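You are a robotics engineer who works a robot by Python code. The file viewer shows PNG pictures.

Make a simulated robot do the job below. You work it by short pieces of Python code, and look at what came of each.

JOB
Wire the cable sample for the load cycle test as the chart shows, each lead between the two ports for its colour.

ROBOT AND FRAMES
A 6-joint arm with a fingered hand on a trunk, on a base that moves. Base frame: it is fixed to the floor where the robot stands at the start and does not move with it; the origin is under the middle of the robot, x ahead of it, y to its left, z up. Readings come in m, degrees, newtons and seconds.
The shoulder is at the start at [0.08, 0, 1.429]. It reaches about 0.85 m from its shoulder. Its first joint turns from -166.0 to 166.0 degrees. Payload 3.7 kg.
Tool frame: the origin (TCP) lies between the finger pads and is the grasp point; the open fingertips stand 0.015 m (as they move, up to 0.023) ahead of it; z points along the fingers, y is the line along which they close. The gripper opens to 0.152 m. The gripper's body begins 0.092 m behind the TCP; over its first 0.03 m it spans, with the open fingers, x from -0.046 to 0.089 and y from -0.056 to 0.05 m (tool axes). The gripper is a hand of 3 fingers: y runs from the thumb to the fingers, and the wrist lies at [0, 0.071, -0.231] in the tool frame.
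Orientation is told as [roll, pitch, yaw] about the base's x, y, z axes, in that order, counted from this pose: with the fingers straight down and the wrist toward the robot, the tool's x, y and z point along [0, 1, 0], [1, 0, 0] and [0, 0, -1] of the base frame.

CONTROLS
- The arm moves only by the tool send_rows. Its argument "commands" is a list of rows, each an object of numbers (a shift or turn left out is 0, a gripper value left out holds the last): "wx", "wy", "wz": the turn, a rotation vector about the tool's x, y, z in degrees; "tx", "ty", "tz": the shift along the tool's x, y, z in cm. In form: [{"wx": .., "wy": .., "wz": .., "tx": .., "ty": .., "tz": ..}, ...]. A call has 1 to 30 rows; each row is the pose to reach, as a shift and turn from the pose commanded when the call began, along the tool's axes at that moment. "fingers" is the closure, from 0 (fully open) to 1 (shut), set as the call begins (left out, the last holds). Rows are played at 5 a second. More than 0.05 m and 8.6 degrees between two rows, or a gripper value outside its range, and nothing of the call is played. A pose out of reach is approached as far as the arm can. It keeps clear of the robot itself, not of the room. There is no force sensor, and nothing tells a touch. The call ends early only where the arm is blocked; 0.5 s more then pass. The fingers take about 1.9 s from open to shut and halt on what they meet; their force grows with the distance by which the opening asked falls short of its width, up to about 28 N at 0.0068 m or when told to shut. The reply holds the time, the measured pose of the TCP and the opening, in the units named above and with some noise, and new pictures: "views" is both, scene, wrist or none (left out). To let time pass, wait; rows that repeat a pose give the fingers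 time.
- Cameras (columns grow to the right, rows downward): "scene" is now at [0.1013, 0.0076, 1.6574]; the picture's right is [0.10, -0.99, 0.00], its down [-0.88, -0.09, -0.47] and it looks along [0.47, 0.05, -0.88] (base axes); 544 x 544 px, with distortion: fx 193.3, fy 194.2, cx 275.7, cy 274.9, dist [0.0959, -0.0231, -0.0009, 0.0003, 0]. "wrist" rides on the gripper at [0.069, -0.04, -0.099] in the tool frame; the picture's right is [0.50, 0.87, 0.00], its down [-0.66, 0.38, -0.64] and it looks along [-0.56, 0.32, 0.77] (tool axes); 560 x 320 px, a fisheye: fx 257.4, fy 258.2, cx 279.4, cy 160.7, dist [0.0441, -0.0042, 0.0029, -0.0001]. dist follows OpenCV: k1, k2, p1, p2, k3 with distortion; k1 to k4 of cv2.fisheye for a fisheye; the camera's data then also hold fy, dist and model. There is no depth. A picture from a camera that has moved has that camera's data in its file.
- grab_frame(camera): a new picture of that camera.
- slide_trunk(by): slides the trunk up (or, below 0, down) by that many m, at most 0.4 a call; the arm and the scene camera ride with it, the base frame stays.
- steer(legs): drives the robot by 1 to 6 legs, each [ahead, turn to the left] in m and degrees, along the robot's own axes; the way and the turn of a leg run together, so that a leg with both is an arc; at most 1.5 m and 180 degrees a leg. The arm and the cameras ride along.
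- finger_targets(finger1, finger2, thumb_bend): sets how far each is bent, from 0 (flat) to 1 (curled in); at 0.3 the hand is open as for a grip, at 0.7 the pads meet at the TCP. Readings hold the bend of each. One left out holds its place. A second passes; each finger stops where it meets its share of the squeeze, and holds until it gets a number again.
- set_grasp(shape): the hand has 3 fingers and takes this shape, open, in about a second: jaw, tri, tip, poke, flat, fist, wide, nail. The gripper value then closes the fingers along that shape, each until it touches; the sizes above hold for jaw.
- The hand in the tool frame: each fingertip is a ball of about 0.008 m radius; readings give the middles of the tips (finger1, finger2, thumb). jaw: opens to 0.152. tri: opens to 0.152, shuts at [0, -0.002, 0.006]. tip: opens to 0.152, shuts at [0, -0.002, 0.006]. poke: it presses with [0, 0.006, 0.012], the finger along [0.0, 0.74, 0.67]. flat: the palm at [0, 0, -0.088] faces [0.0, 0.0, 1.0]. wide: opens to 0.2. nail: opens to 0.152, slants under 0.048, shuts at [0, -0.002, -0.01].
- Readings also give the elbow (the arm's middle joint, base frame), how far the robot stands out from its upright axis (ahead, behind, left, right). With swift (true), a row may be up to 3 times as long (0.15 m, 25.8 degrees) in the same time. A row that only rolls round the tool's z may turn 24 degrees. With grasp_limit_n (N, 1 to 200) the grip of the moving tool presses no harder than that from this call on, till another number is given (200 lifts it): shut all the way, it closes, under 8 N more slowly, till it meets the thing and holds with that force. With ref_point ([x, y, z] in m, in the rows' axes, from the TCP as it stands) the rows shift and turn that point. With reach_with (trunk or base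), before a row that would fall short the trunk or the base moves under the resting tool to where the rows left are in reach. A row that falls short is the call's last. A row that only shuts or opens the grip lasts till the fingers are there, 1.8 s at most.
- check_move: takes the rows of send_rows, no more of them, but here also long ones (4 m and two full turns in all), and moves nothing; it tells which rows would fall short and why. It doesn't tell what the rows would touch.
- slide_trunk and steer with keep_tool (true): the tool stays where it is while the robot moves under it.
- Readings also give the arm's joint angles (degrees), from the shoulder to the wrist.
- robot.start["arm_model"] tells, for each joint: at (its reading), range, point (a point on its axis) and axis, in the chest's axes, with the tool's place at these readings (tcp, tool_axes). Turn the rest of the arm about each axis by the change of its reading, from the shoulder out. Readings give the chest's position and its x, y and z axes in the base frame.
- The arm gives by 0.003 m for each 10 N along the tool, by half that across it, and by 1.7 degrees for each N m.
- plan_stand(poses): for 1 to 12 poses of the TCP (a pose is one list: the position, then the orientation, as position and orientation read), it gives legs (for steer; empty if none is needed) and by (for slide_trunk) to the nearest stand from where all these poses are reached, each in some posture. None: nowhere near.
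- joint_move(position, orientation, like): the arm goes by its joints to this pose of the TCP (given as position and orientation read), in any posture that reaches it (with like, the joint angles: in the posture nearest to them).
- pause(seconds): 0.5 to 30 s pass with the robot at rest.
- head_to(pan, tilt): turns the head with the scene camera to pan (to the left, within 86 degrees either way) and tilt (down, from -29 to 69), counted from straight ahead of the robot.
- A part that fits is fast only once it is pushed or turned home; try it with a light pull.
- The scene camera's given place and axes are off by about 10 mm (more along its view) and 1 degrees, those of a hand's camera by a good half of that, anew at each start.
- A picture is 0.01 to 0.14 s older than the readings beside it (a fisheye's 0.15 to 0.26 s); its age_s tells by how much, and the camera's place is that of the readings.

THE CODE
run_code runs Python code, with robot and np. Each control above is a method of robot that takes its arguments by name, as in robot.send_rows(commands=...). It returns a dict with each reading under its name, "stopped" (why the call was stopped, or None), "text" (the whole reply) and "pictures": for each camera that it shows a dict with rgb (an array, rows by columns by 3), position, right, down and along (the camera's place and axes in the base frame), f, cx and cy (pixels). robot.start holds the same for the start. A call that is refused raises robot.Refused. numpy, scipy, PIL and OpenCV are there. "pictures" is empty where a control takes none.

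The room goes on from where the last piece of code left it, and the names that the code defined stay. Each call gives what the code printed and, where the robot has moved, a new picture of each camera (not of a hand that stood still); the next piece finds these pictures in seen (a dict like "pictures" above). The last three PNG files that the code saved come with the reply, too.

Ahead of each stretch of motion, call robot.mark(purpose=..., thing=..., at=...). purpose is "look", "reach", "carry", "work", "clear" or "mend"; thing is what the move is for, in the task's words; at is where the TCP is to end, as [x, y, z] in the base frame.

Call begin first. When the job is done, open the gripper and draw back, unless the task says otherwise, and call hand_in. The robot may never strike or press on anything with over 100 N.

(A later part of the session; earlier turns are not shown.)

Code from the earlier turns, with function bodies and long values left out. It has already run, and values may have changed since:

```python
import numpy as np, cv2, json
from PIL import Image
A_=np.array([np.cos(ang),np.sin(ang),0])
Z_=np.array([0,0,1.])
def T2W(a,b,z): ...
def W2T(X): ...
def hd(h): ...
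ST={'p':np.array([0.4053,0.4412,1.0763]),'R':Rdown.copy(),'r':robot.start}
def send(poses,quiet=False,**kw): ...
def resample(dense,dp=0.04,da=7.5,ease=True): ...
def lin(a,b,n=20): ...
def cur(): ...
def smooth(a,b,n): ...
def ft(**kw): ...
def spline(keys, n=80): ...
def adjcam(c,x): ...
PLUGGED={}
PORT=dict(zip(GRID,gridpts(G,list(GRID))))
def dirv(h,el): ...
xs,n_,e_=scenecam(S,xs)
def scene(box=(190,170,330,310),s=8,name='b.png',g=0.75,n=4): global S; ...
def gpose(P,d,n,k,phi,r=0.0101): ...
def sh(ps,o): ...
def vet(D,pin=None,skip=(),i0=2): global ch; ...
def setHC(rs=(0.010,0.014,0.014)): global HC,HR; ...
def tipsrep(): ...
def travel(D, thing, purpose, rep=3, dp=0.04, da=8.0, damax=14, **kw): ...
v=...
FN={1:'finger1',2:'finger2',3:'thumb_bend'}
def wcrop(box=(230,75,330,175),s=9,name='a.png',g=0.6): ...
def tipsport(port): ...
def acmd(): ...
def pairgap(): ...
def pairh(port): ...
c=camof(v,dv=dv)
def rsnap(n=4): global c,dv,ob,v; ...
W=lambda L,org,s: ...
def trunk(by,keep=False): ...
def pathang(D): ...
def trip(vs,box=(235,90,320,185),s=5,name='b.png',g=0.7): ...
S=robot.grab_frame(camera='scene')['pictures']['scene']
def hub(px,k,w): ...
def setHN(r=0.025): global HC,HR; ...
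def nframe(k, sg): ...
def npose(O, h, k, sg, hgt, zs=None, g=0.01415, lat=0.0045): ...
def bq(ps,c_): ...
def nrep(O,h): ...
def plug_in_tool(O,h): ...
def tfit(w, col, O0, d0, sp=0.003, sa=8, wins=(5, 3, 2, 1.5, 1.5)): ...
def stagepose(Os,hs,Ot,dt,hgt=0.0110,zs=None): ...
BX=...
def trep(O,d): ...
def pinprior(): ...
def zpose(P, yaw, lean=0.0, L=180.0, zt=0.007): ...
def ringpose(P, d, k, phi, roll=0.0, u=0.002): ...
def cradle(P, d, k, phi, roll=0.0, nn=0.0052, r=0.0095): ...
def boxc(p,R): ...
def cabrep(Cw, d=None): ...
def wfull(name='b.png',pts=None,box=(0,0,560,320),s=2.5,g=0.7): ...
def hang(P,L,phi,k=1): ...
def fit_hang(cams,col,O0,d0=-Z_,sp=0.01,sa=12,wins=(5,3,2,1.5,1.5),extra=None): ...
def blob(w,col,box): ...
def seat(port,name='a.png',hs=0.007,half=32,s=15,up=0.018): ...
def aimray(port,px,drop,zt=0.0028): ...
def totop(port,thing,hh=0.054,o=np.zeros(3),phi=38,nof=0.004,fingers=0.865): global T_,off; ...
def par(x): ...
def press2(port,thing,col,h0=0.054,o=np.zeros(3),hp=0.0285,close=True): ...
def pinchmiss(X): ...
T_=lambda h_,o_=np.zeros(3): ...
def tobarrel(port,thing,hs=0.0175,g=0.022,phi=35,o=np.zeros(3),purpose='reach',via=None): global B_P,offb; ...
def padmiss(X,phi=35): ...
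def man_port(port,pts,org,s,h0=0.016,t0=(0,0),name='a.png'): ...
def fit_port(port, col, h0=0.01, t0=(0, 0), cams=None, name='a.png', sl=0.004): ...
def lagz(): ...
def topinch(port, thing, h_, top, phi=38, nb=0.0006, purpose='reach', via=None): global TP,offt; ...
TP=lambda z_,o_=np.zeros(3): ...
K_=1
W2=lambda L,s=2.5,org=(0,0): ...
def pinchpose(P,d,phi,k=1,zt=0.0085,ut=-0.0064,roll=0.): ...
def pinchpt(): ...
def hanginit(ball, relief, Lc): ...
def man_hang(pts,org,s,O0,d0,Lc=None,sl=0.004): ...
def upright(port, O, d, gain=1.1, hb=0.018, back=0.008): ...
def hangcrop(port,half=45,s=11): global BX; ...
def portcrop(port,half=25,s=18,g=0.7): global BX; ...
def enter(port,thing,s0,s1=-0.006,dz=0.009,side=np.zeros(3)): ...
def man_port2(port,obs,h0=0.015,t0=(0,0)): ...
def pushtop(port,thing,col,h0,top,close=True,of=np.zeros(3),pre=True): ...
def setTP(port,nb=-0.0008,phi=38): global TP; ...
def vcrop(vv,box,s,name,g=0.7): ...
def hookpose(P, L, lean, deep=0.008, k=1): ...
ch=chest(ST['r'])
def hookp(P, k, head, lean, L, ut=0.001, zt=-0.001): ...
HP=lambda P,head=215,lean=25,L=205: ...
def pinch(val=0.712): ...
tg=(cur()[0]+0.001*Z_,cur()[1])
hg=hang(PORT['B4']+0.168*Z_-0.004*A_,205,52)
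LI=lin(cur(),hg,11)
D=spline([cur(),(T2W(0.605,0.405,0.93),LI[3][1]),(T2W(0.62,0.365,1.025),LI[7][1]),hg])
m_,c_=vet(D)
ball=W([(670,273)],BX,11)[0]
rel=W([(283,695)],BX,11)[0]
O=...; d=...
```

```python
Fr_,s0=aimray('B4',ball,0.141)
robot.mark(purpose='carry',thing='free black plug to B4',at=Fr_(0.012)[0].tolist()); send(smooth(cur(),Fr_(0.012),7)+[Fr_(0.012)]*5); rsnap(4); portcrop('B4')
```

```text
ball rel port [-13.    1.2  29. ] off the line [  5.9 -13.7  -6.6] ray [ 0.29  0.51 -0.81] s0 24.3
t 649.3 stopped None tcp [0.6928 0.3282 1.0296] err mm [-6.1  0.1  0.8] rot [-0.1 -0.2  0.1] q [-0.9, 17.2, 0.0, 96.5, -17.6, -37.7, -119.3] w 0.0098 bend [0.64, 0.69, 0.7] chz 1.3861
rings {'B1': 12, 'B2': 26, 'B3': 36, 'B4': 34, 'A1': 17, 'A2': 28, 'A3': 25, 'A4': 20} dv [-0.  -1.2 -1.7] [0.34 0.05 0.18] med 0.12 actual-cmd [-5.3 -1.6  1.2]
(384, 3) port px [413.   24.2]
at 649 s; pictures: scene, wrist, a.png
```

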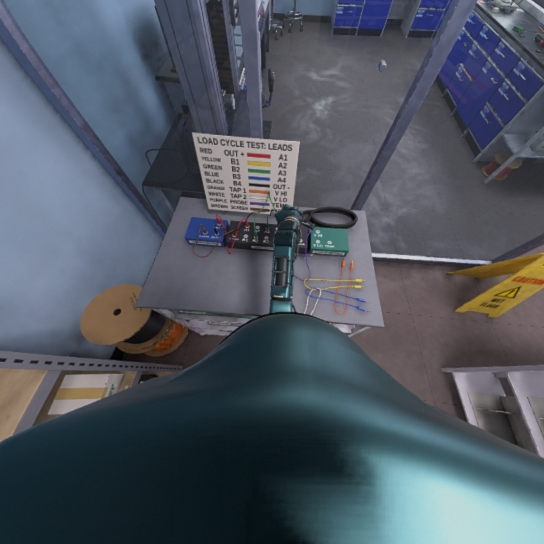

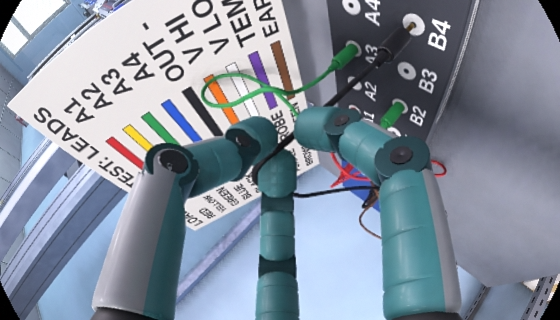

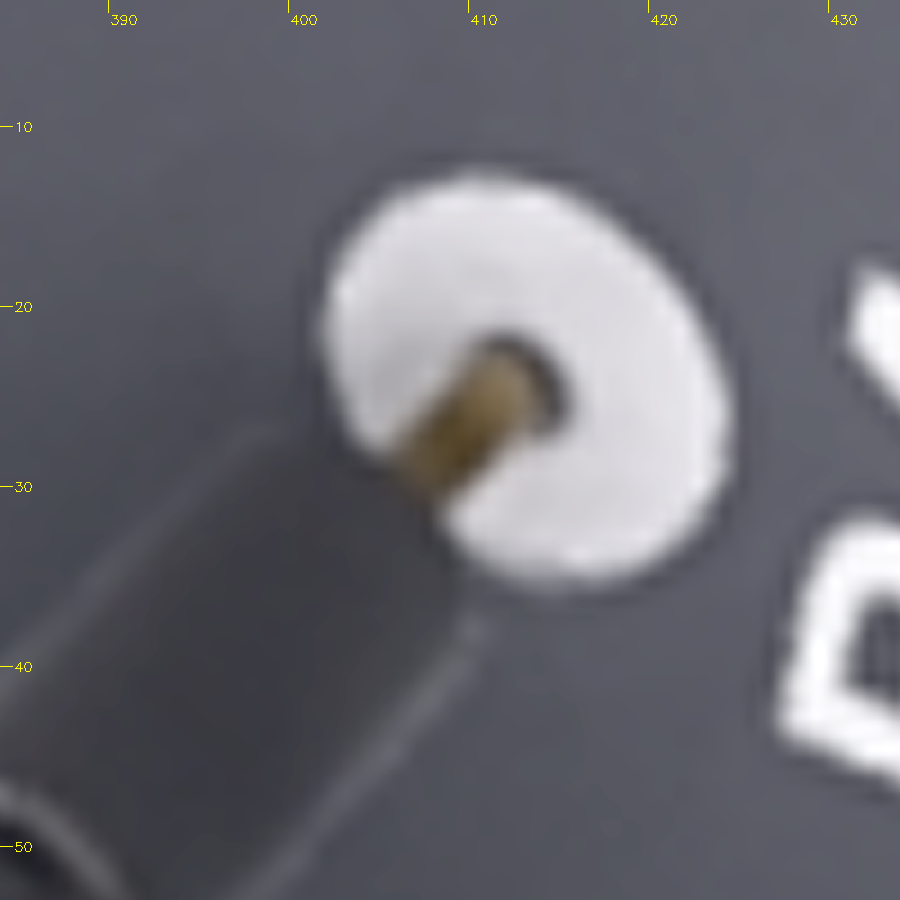

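```python
ball=W([(497,392)],BX,18)[0]; Fr_,s0=aimray('B4',ball,0.141); enter('B4','black plug',s0,s1=-0.005,dz=0.007)
```

```text
ball rel port [-3.2 -6.5 11.8] off the line [-0.2  0.6  0.3] ray [ 0.29  0.52 -0.81] s0 11.5
t 652.2 stopped None tcp [0.6971 0.3384 1.0114] err mm [-6.3  1.5  2.1] rot [-0.1 -0.2 -0. ] q [-2.2, 17.1, 0.0, 92.5, -21.5, -34.3, -115.0] w 0.0098 bend [0.64, 0.69, 0.7] chz 1.3861
rings {'B2': 27, 'B3': 36, 'B4': 31, 'A2': 36, 'A3': 26, 'A4': 20} dv [-0.4 -1.6 -0.7] [0.21 0.06 0.25] med 0.12 actual-cmd [-5.6 -1.1  2.6]
(365, 0) port px [409.4  26. ]
at 652 s; pictures: scene, wrist, a.png
```

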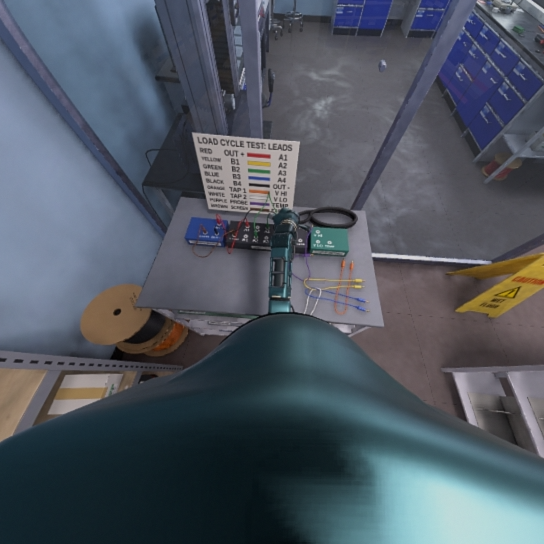

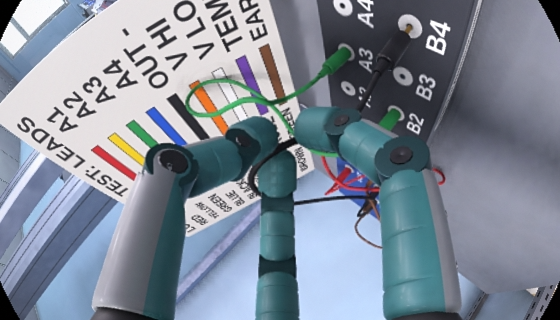

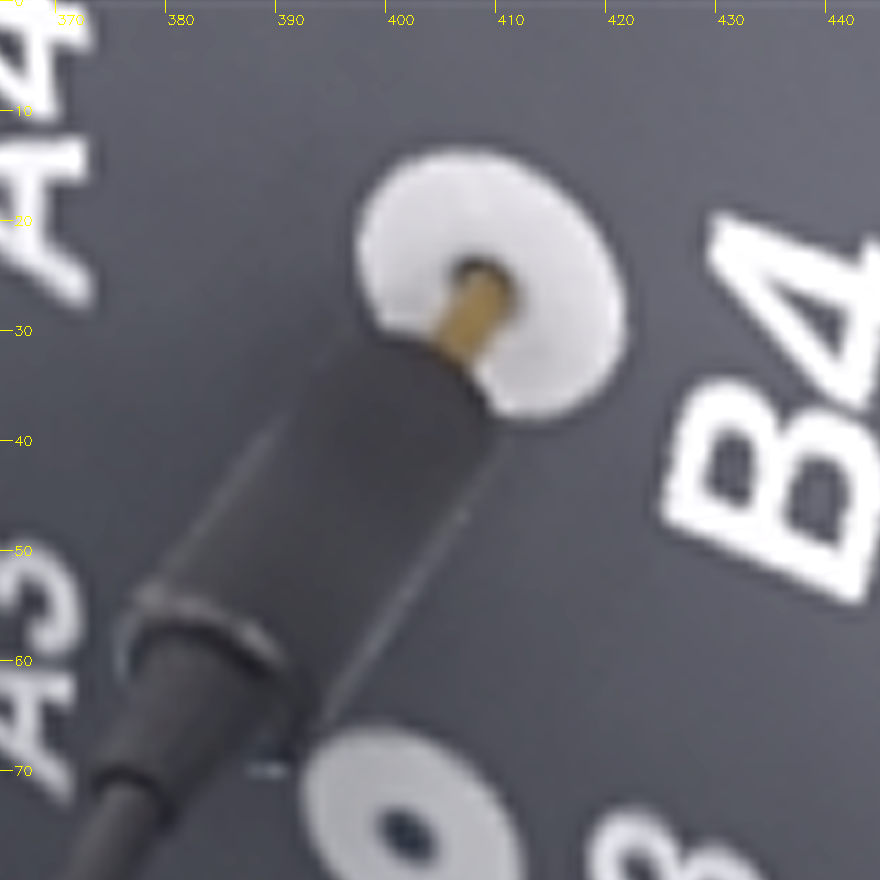

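```python
O,d=man_port('B4',{'side':[(160,572),(220,490),(275,420),(345,690),(410,595),(470,510)],'front':[(385,331),(430,338),(475,380),(497,425)],'back':[(117,650),(135,600),(190,598),(260,630),(305,700),(285,772)],'pin':[(440,325),(465,283),(485,347),(507,310)],'rel':[(92,775),(135,775),(172,815)]},BX,11); print(W2T(O-PORT['B4']),np.degrees(W2T(d)[:2]), W2T(pinchpt()-PORT['B4']))
```

```text
manfit [15.3 -2.7  6.8 -0.7 -0. ] sd [0.7 0.4 0.7 0.3 0.3] rms 0.56
[-0.0014  0.0014  0.0152] [ 2.7112 -6.7738] [0.0089 0.0025 0.1377]
at 652 s; pictures: a.png
```

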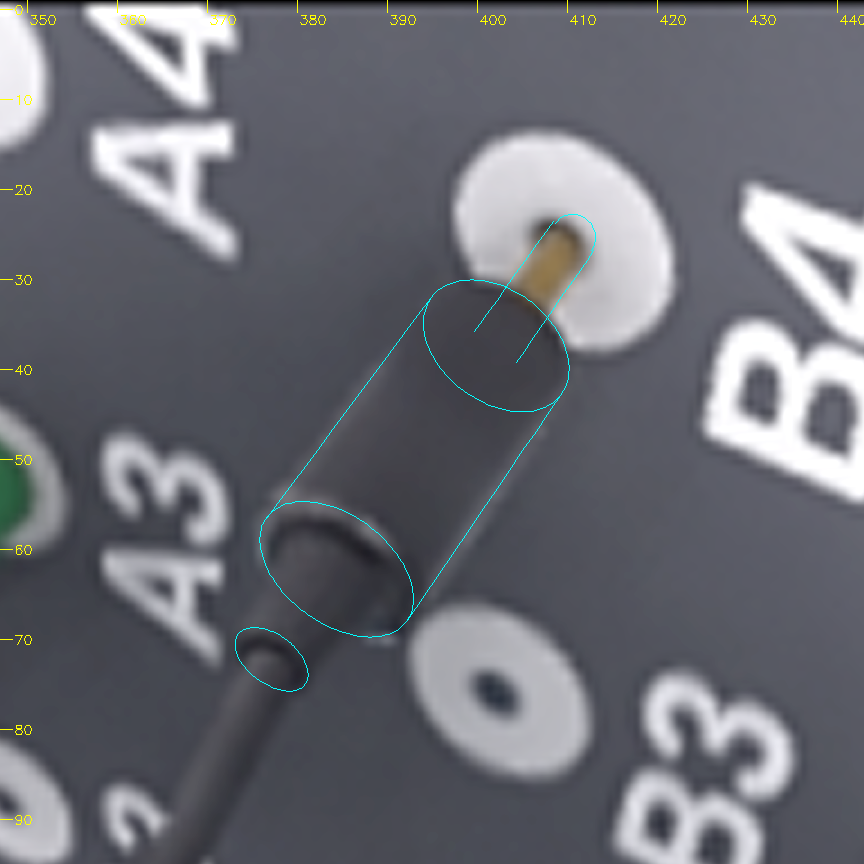

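```python
LL=205; offt=acmd()
def slidedown(port,thing,top,h=0.072,n=8):
    global offt
    offt=acmd(); offt[2]=0.002; t1=sh(gpose(PORT[port]+h*Z_+top,-Z_,hd(LL),K_,38,0.0105),offt); setHC((0.018,0.018,0.018)); vet(lin(cur(),t1,10))
    robot.mark(purpose='reach',thing='top of '+thing+' in '+port,at=t1[0].tolist()); send([cur()]+smooth(cur(),t1,n)+[t1]*3,fingers=0.865); rsnap(4); portcrop(port,45,11)
slidedown('B4','black plug',T2W(0.0,0.007,0),h=0.085)
```

```text
q end [  -5.   22.    0.   84.  -23.  -43. -120.] margin 52.4 min|q6| 34.0 {'table': (111, 0, 9), 'box': (58, 0, 9), 'chart': (93, 14, 2), 'plugs': (66, 6, 9)}
t 654.7 stopped None tcp [0.6885 0.342  0.9617] err mm [-5.2  0.9  1.6] rot [ 0.1 -0.1  0.1] q [-4.7, 20.8, 0.0, 85.9, -23.1, -44.0, -120.0] w 0.0191 bend [0.65, 0.65, 0.65] chz 1.3861
rings {'SCREEN': 28, 'B1': 27, 'B3': 19, 'B4': 30, 'A1': 22, 'A2': 18, 'A3': 27, 'A4': 36, 'OUT-': 9} dv [ 0.  -1.6  0.3] [0.31 0.02 0.17] med 0.15 actual-cmd [-4.4 -0.7  3.3]
(288, 14) port px [337.4  52.8]
at 655 s; pictures: scene, wrist, a.png
```

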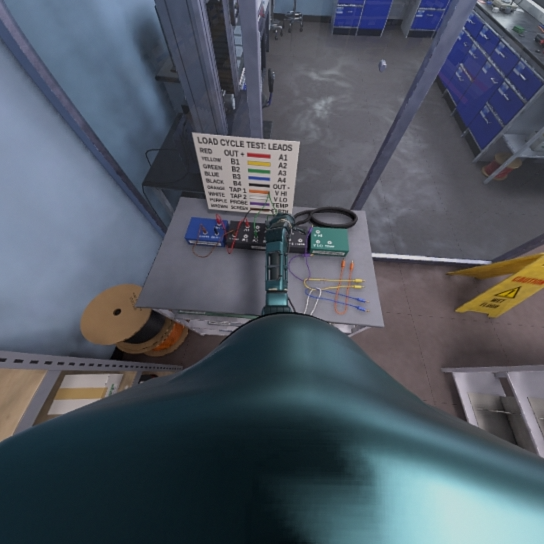

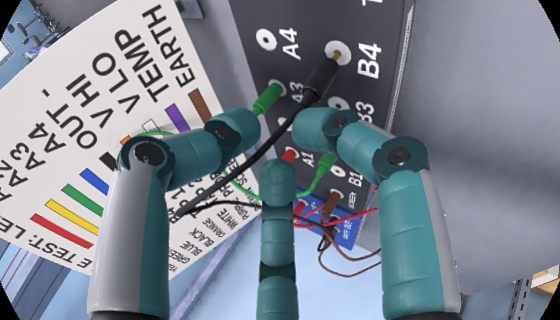

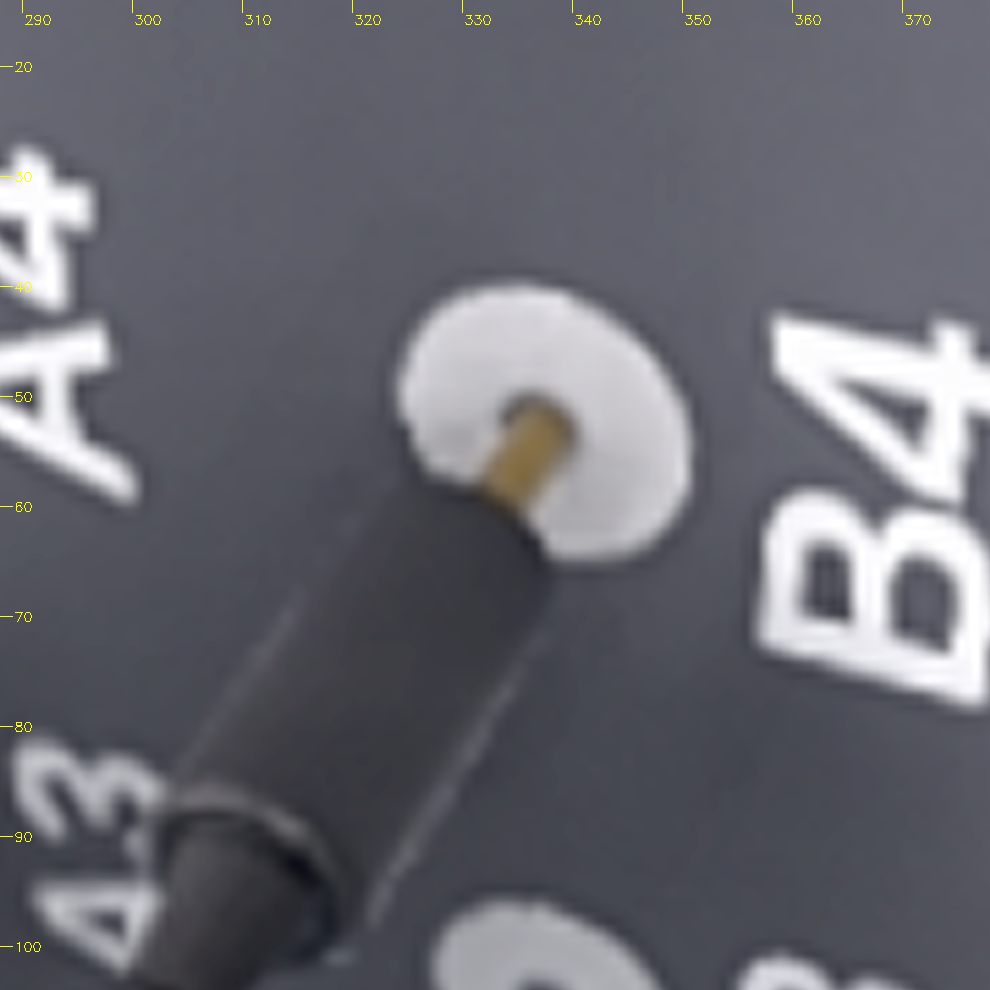

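```python
ob1=(c,{'side':[(185,765),(250,668),(310,578),(385,895),(455,785),(520,675)],'front':[(430,479),(480,490),(530,527),(553,570)],'back':[(152,830),(170,795),(220,790),(300,822),(355,900),(345,955)]},BX,11)
O,d=man_port('B4',*ob1[1:],name='b.png'); Xr=O-0.0405*d; top=Xr-PORT['B4']; h_=top[2]; top[2]=0; print(W2T(top),h_)
def topinch(port,thing,h_,top,phi=38,nb=-0.0008,purpose='reach',via=None):
    global offt
    offt=acmd(); offt[2]=0.002; setTP(port,nb,phi)
    setHC((0.018,0.018,0.018)); tg=TP(h_,top); D=spline([cur()]+(via or [])+[tg]); m_,c_=vet(D+[TP(0.034)],i0=0)
    if m_<1: return False
    robot.mark(purpose=purpose,thing='top of '+thing,at=tg[0].tolist()); send(resample(D,dp=0.012,da=5)+[tg]*2,fingers=0.865); rsnap(4)
    e=acmd()-offt; print('offset error',(W2T(e)*1000).round(1)); e[2]=0; offt=offt+e; pinchmiss(PORT[port]+h_*Z_+top); wcrop((240,70,340,170),10,'a.png'); return True
if np.linalg.norm(top)<0.012: topinch('B4','black plug in B4',h_,top)
```

```text
manfit [15.2 -2.7  2.3 -0.3 -0. ] sd [0.7 0.5 0.7 0.3 0.3] rms 0.3
[-0.0029  0.0021  0.    ] 0.0556331980611563
q end [  -4.   21.    0.   75.  -28.  -33. -114.] margin 52.3 min|q6| 33.0 {'table': (60, 0, 80), 'box': (7, 0, 80), 'chart': (98, 14, 0), 'plugs': (54, 6, 80)}
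t 656.0 stopped None tcp [0.6827 0.3361 0.9325] err mm [-6.2  0.6  1.8] rot [ 0.1 -0.1  0.1] q [-3.9, 19.3, 0.0, 82.0, -24.6, -38.7, -117.7] w 0.0191 bend [0.65, 0.65, 0.65] chz 1.3861
rings {'SCREEN': 28, 'B1': 26, 'B2': 27, 'B4': 33, 'A2': 19, 'A3': 24, 'A4': 36, 'OUT-': 10} dv [ 1.3 -1.9  0.8] [0.35 0.02 0.3 ] med 0.16 actual-cmd [-4.5 -1.5  3.7]
offset error [-0.2 -0.8  1.7]
point from the pads (side,n,down) mm [-0.6 -1.3  1.7] px of pads [266.9 152.1] px of point [267.7 150.3]
at 656 s; pictures: scene, wrist, b.png, a.png
```

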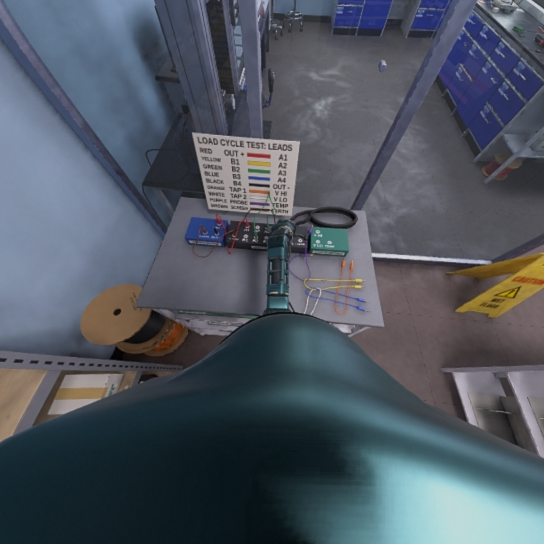

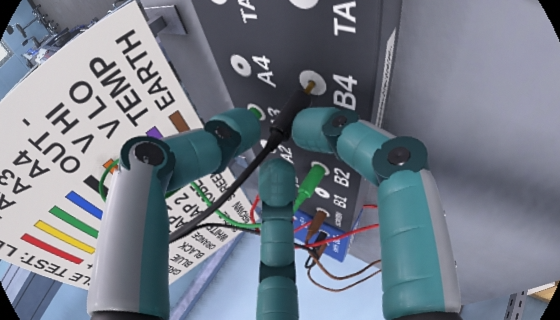

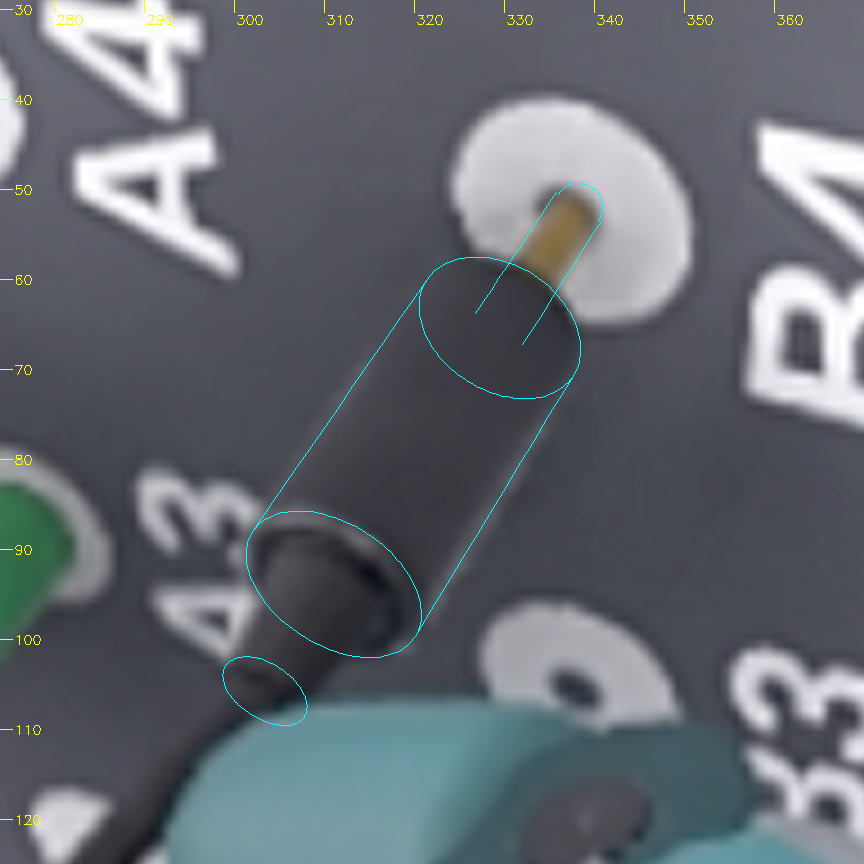

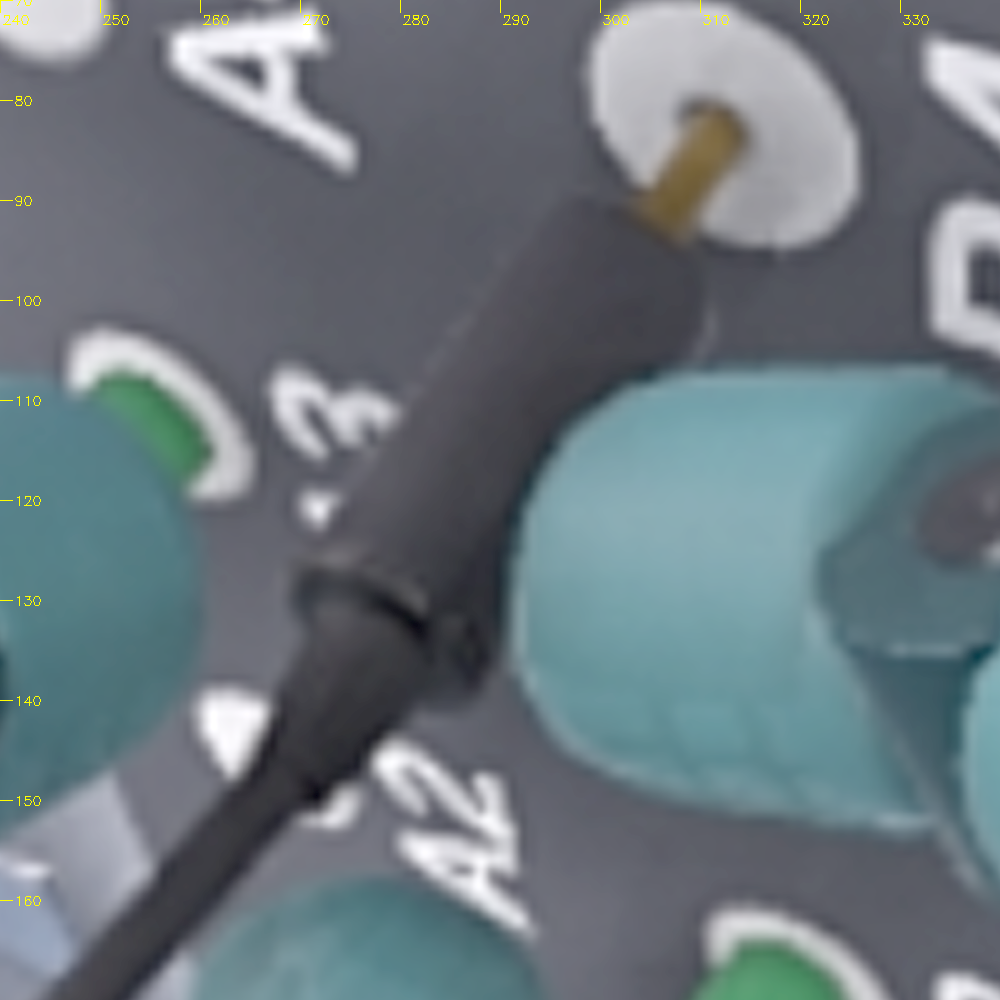

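```python
pushtop('B4','black plug in B4','black',h_-0.0007,top+0.0004*hd(25),of=np.zeros(3),pre=True)
```

```text
t 657.8 stopped None tcp [0.685  0.3378 0.9337] err mm [-4.4  1.4  3.7] rot [ 0.1 -0.2  0. ] q [-4.0, 19.5, 0.0, 81.6, -25.0, -38.5, -117.3] w 0.0086 bend [0.65, 0.69, 0.7] chz 1.3862
tips r,z [(0.0172, 0.0069), (0.0102, 0.0071), (0.0084, 0.0062)]
tips [[14.3, 9.6, 6.9], [-9.0, 4.8, 7.1], [0.0, -8.4, 6.2]] gap 16.0
t 660.3 stopped None tcp [0.6871 0.3345 0.9177] err mm [-3.9  0.8  6.6] rot [ 0.2 -0.5 -0. ] q [-3.6, 19.6, 0.0, 77.8, -26.7, -34.6, -114.9] w 0.0097 bend [0.65, 0.68, 0.7] chz 1.3854
tips [[15.6, 8.8, 6.4], [-10.0, 6.3, 7.7], [0.1, -9.8, 7.6]] gap 19.0
lag 2.9
t 661.5 stopped None tcp [0.6885 0.3325 0.913 ] err mm [-2.1 -0.9  9.9] rot [ 0.1 -0.9 -0.1] q [-3.5, 19.8, 0.0, 76.2, -27.6, -33.1, -113.8] w 0.009 bend [0.65, 0.68, 0.7] chz 1.3854
tips [[15.6, 8.8, 6.4], [-9.9, 6.1, 7.7], [-0.4, -9.0, 5.9]] gap 17.9
lag 6.2
rings {'SCREEN': 28, 'B1': 26, 'B2': 27, 'B3': 23, 'B4': 17, 'TAP2': 22, 'A4': 36, 'TAP1': 20} dv [ 0.4 -2.1  1.8] [ 0.19 -0.05  0.28] med 0.12 actual-cmd [-2.1 -1.7 12.3]
tip centres rel port [[-18.8, -10.4, 26.2], [-5.9, 7.2, 39.8], [0.1, -9.7, 40.9]] pair mid [-2.9 -1.3 40.4]
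height not as at home 0.04035638756429938
at 662 s; pictures: scene, wrist, a.png
```

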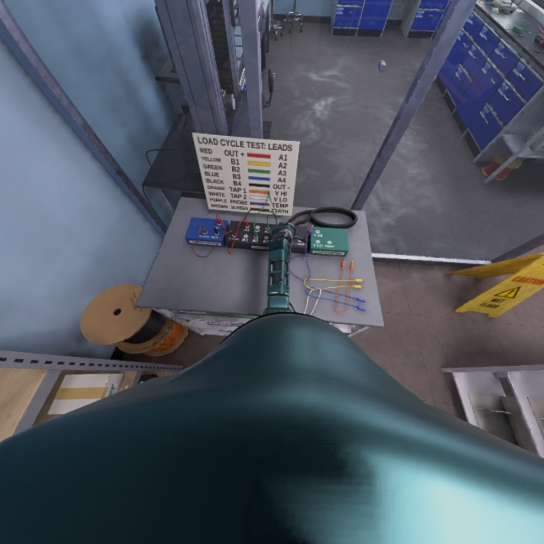

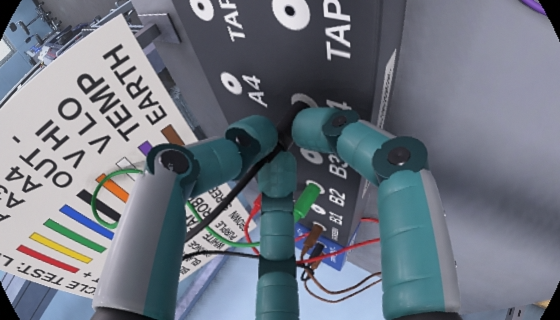

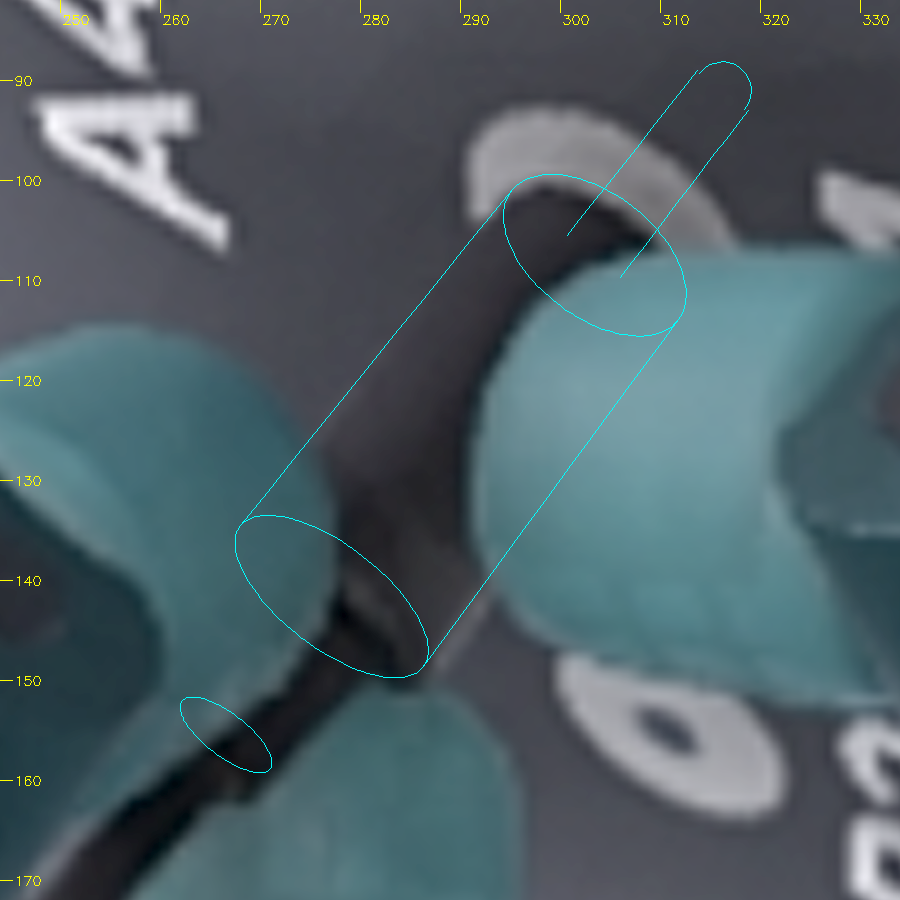

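```python
n=hd(LL); robot.mark(purpose='work',thing='press black plug in B4 home',at=TP(0.025)[0].tolist())
send([TP(0.0265,0.002*n),TP(0.025,0.0025*n),TP(0.025,0.0025*n),TP(0.025,0.0025*n)]); tipsrep(); rsnap(3); tipsport('B4'); seat('B4',hs=0.0,half=45,s=10)
```

```text
t 662.4 stopped None tcp [0.6872 0.3337 0.911 ] err mm [-2.5  0.6 10.9] rot [ 0.3 -1.3 -0.1] q [-3.4, 19.7, 0.0, 75.8, -28.1, -32.4, -113.2] w 0.009 bend [0.65, 0.68, 0.7] chz 1.3854
tips [[15.6, 8.8, 6.4], [-9.9, 6.1, 7.7], [-0.4, -9.0, 5.9]] gap 17.9
rings {'SCREEN': 27, 'B1': 26, 'B2': 27, 'B3': 25, 'B4': 16, 'TAP2': 24, 'A4': 36, 'TAP1': 21, 'OUT-': 4} dv [ 1.  -2.1 -1. ] [ 0.24 -0.01  0.23] med 0.14 actual-cmd [-1.5 -1.3 13.2]
tip centres rel port [[-19.1, -10.3, 24.0], [-6.3, 7.2, 37.8], [-0.3, -9.7, 38.8]] pair mid [-3.3 -1.3 38.3]
at 662 s; pictures: scene, wrist, a.png
```

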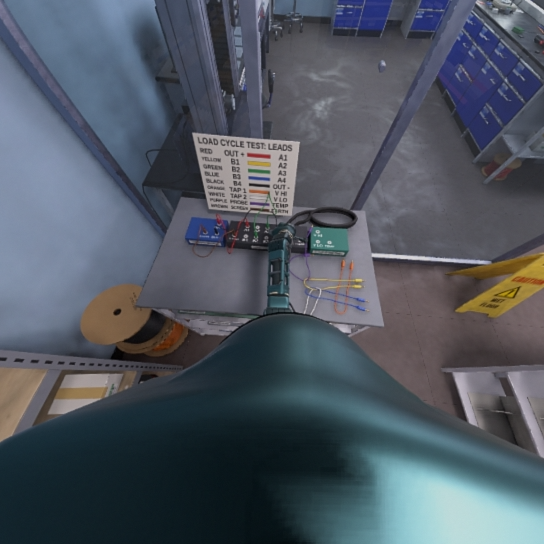

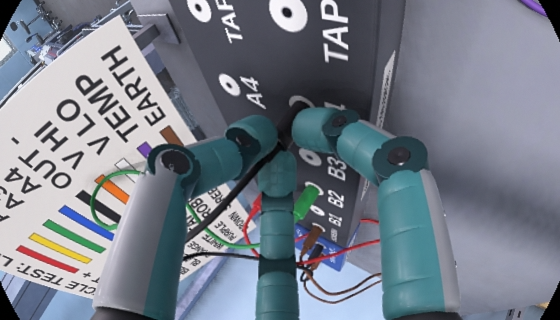

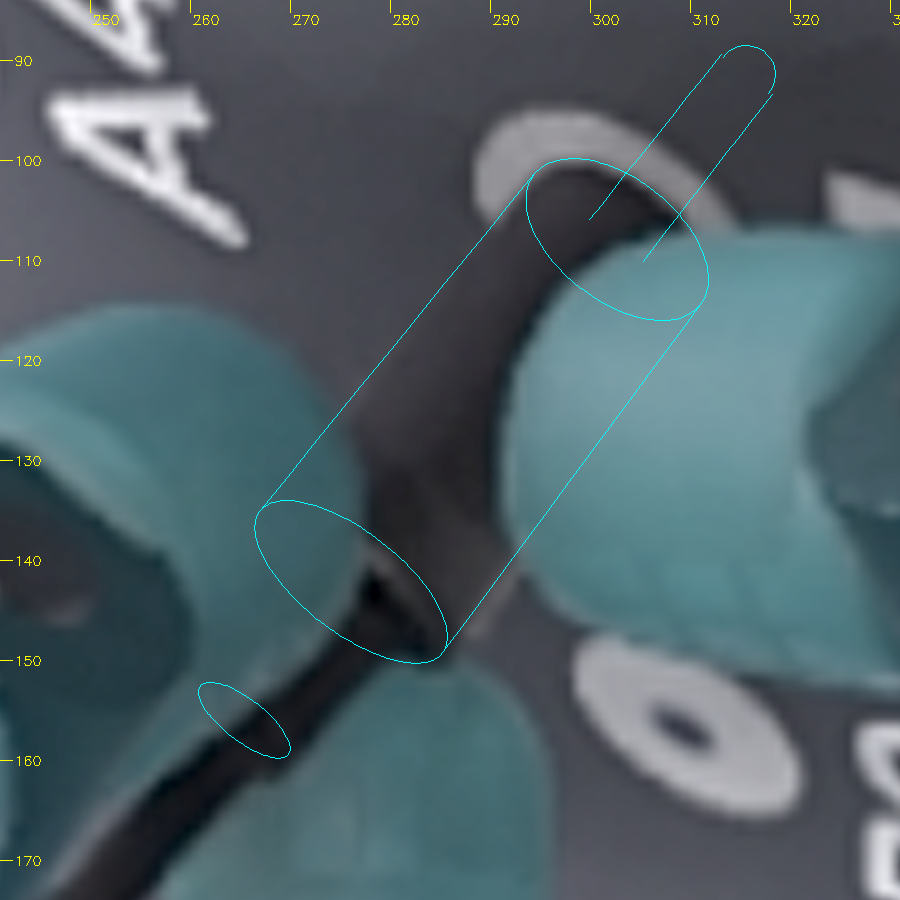

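```python
send([TP(0.023,0.003*n)]*3); tipsrep(); rsnap(3); tipsport('B4'); hh=pairh('B4'); seat('B4',hs=0.0,half=45,s=10); Image.open('a.png').save('b.png')
def lightpull(port,thing,col,hh,of=np.zeros(3)):
    robot.mark(purpose='work',thing='light pull on '+thing,at=TP(0.0415)[0].tolist())
    send([TP(0.033,of),TP(hh+0.001,of)]+[TP(hh+0.002,of)]*3); tipsrep(); rsnap(3); tipsport(port); rose=pairh(port)-hh; print('rose by',round(rose*1000,1)); seat(port,hs=0.0,half=45,s=10)
    if rose<0.0035: PLUGGED[port]=col
lightpull('B4','black plug in B4','black',hh,0.001*n)
```

```text
t 663.1 stopped None tcp [0.6868 0.3337 0.9108] err mm [-2.4  0.9 12.7] rot [ 0.3 -1.4  0. ] q [-3.4, 19.5, 0.0, 75.9, -28.2, -32.1, -113.0] w 0.0091 bend [0.65, 0.68, 0.7] chz 1.3854
tips [[15.6, 8.8, 6.4], [-9.9, 6.1, 7.7], [-0.4, -9.0, 5.9]] gap 17.9
rings {'SCREEN': 27, 'B1': 26, 'B2': 27, 'B3': 25, 'B4': 16, 'TAP2': 24, 'A4': 36, 'TAP1': 21} dv [ 0.4 -1.3  1.2] [0.2  0.07 0.2 ] med 0.13 actual-cmd [-1.2 -1.  14.9]
tip centres rel port [[-19.1, -10.2, 23.7], [-6.4, 7.3, 37.5], [-0.4, -9.6, 38.6]] pair mid [-3.4 -1.1 38. ]
t 664.2 stopped None tcp [0.6865 0.3349 0.9137] err mm [-4.5  1.2 -1.5] rot [-0.1  0.3 -0.1] q [-3.7, 19.8, 0.0, 77.4, -26.8, -35.1, -115.1] w 0.0092 bend [0.65, 0.68, 0.7] chz 1.3858
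tips [[15.6, 8.8, 6.4], [-10.3, 6.1, 8.3], [-0.1, -8.7, 8.0]] gap 18.0
rings {'SCREEN': 28, 'B1': 26, 'B2': 26, 'B3': 23, 'B4': 18, 'TAP2': 22, 'A4': 36, 'TAP1': 21} dv [ 0.3 -1.6  0.4] [0.29 0.01 0.26] med 0.13 actual-cmd [-3.4 -1.2  0.1]
tip centres rel port [[-19.9, -9.7, 26.2], [-6.3, 8.3, 39.3], [0.0, -8.5, 38.7]] pair mid [-3.1 -0.1 39. ]
rose by 0.9
at 664 s; pictures: scene, wrist, b.png, a.png
```

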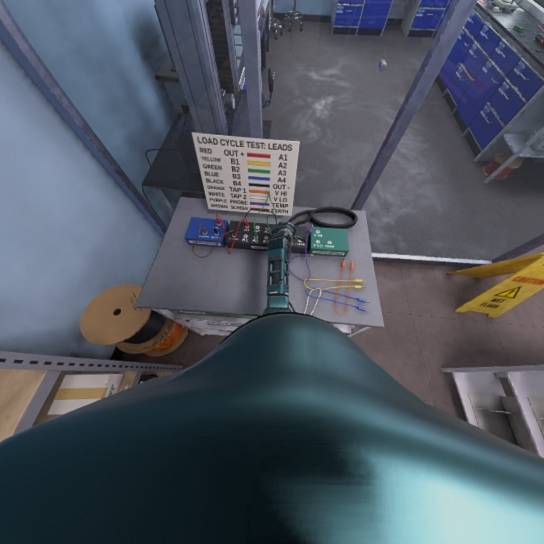

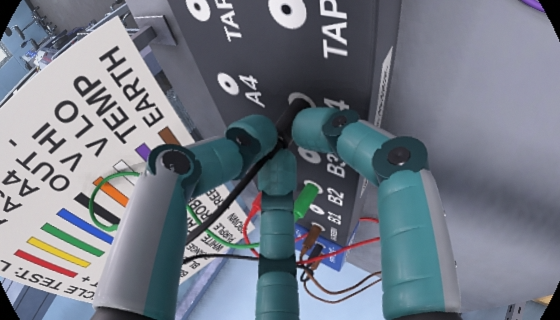

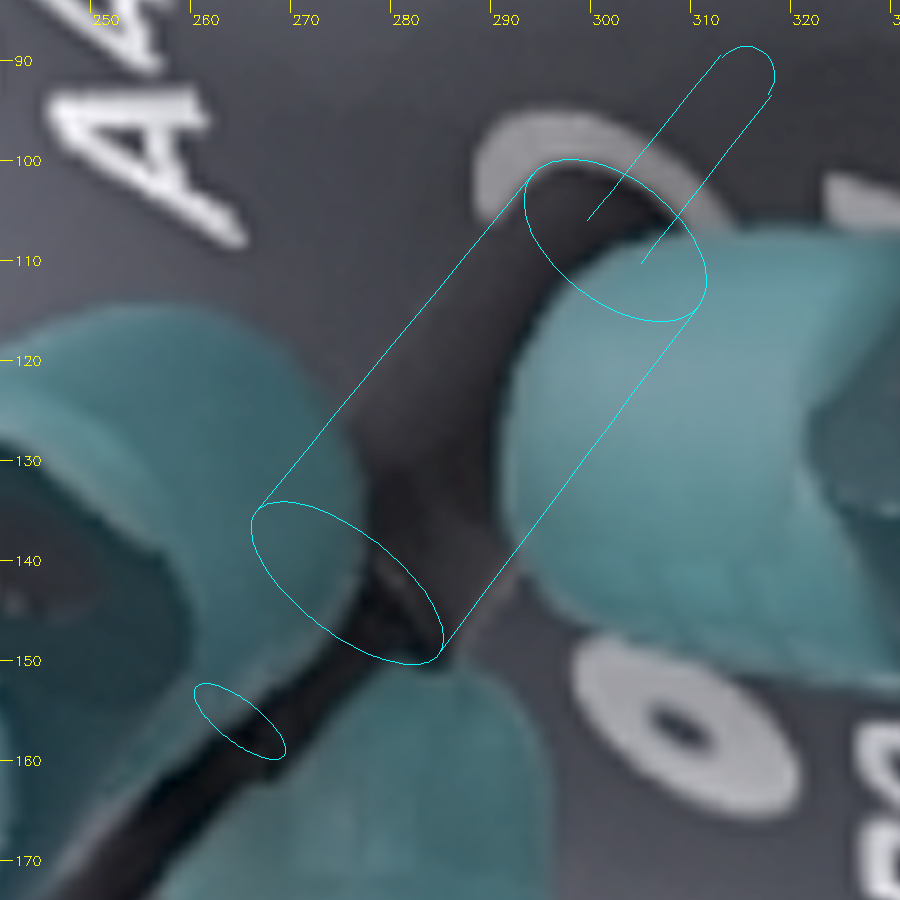

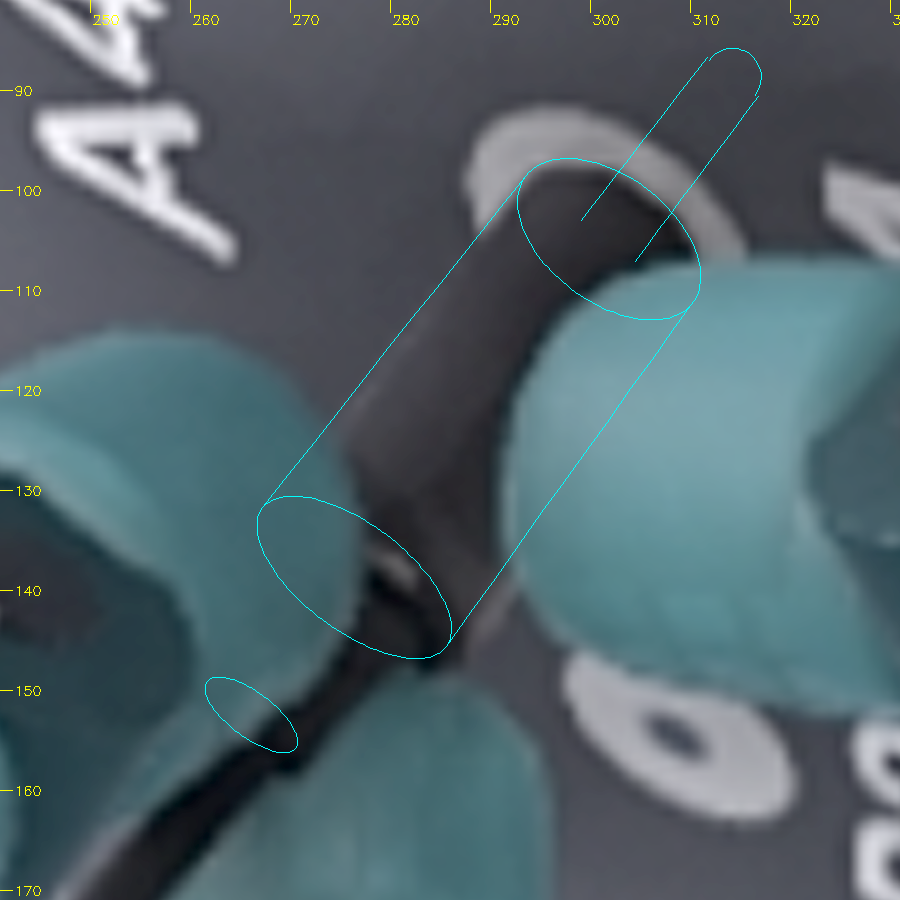

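```python
scene((270,235,380,335),9,'b.png',n=8); Sc=adjcam(S,xs); print(ST['r']['stands out'],ST['r']['trunk travel left (down, up)'])
for z in (1.386,1.43,1.47):
    c_=(ch[0]+(z-ch[0][2])*Z_,ch[1])
    print(z,[bq(pinchpose(T2W(0.35,0.19,0.835),dirv(h,0),phi),c_) for h,phi in ((170,90),(170,80),(170,70))],[bq(hang(T2W(*P),L,phi),c_) for P,L,phi in (((0.34,0.19,0.97),170,20),((0.45,0.2,1.0),180,40),((0.699,0.278,1.02),195,55),((0.701,0.138,1.02),185,55),((0.701,0.138,0.91),185,38),((0.699,0.278,0.91),195,38))])
```

```text
[0.697, 0.268, 0.304, 0.304] [-0.746, 0.094]
1.386 [(31, [116, -84, -121]), (22, [110, -93, -127]), (15, [101, -100, -132])] [(0, [147, -86, -122]), (8, [139, -61, -116]), (51, [96, -36, -104]), (56, [91, -32, -109]), (63, [69, -33, -109]), (67, [75, -38, -105])]
1.43 [(39, [106, -76, -115]), (30, [101, -85, -122]), (23, [92, -92, -127])] [(8, [139, -76, -115]), (16, [131, -51, -109]), (59, [88, -29, -94]), (65, [82, -24, -100]), (55, [57, -25, -95]), (62, [64, -30, -93])]
1.47 [(46, [97, -69, -110]), (37, [91, -78, -117]), (31, [82, -84, -122])] [(16, [131, -68, -109]), (24, [123, -44, -102]), (68, [79, -23, -79]), (71, [73, -18, -83]), (38, [40, -18, -66]), (49, [51, -23, -74])]
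at 664 s; pictures: b.png
```

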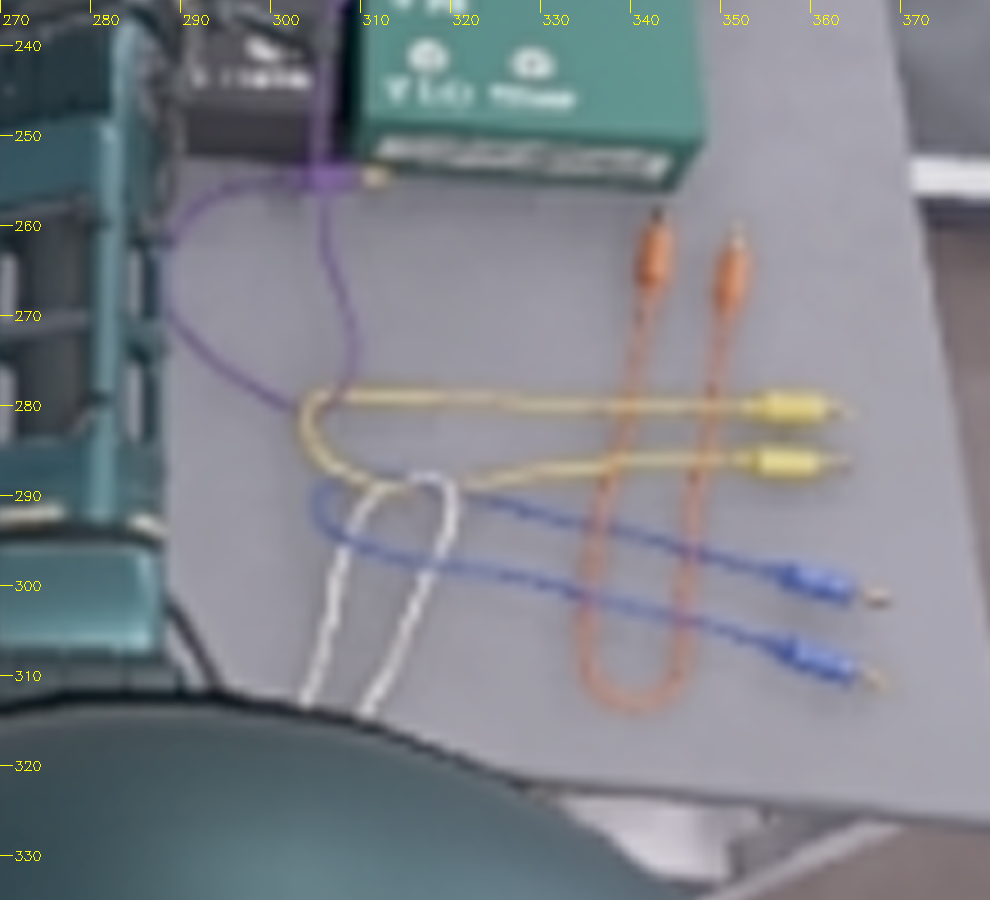

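```python
def letgo(port,thing,back=0.035,up=0.018):
    p0,R0_=cur(); a0=(p0-0.002*Z_,R0_); a1=(p0+back*hd(LL-8)+up*Z_,R0_)
    robot.mark(purpose='clear',thing=thing+' seated in '+port,at=a1[0].tolist()); send([a0],quiet=True); send([a0,a0]+smooth(a0,a1,3),fingers=0.865,quiet=True)
letgo('B4','black plug',back=0.045)
w1=pinchpose(T2W(0.43,0.20,0.925),dirv(175,0),84)
robot.mark(purpose='reach',thing='white lead at the front edge',at=w1[0].tolist()); trunk(0.084); rsnap(3); wfull('b.png',g=0.6)
D=lin(cur(),w1,30); m_,c_=vet(D)
if m_>3: travel(D,'white lead at the front edge','reach',rep=2); rsnap(4); v1,c1=v,c; wfull('a.png')
```

```text
t 667.9 stopped None tcp [0.6445 0.3199 1.0186] err mm [-3.4 -0.6  1.2] rot [-0.  -0.2 -0. ] q [-1.9, 12.3, 0.0, 92.9, -20.4, -41.5, -122.7] w 0.0203 bend [0.65, 0.64, 0.65] chz 1.4692
rings {'SCREEN': 19, 'B2': 14, 'B3': 36, 'B4': 27, 'A1': 13, 'A2': 36, 'A3': 18, 'A4': 36} dv [-0.2 -1.5  1.8] [0.12 0.01 0.19] med 0.12 actual-cmd [-4.3 -1.3  3.7]
q end [   5.    5.    0.  100.  -34.  -89. -126.] margin 26.3 min|q6| 41.0 {'table': (95, 6, 29), 'box': (113, 0, 2), 'chart': (159, 14, 2), 'plugs': (101, 12, 2)}
t 670.6 stopped None tcp [0.4201 0.199  0.9368] err mm [-4.4 -1.4  2.7] rot [-0.  -0.1  0.3] q [5.5, 3.8, 0.0, 101.8, -33.6, -88.5, -126.8] w 0.0203 bend [0.65, 0.64, 0.65] chz 1.4691
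rings {'B4': 17, 'VLO': 36, 'TEMP': 36, 'VHI': 34} dv [ 2.7 -1.9  1.8] [ 0.02 -0.03 -0.04] med 0.09 actual-cmd [-1.9 -3.1  4.5]
at 671 s; pictures: scene, wrist, b.png, a.png
```

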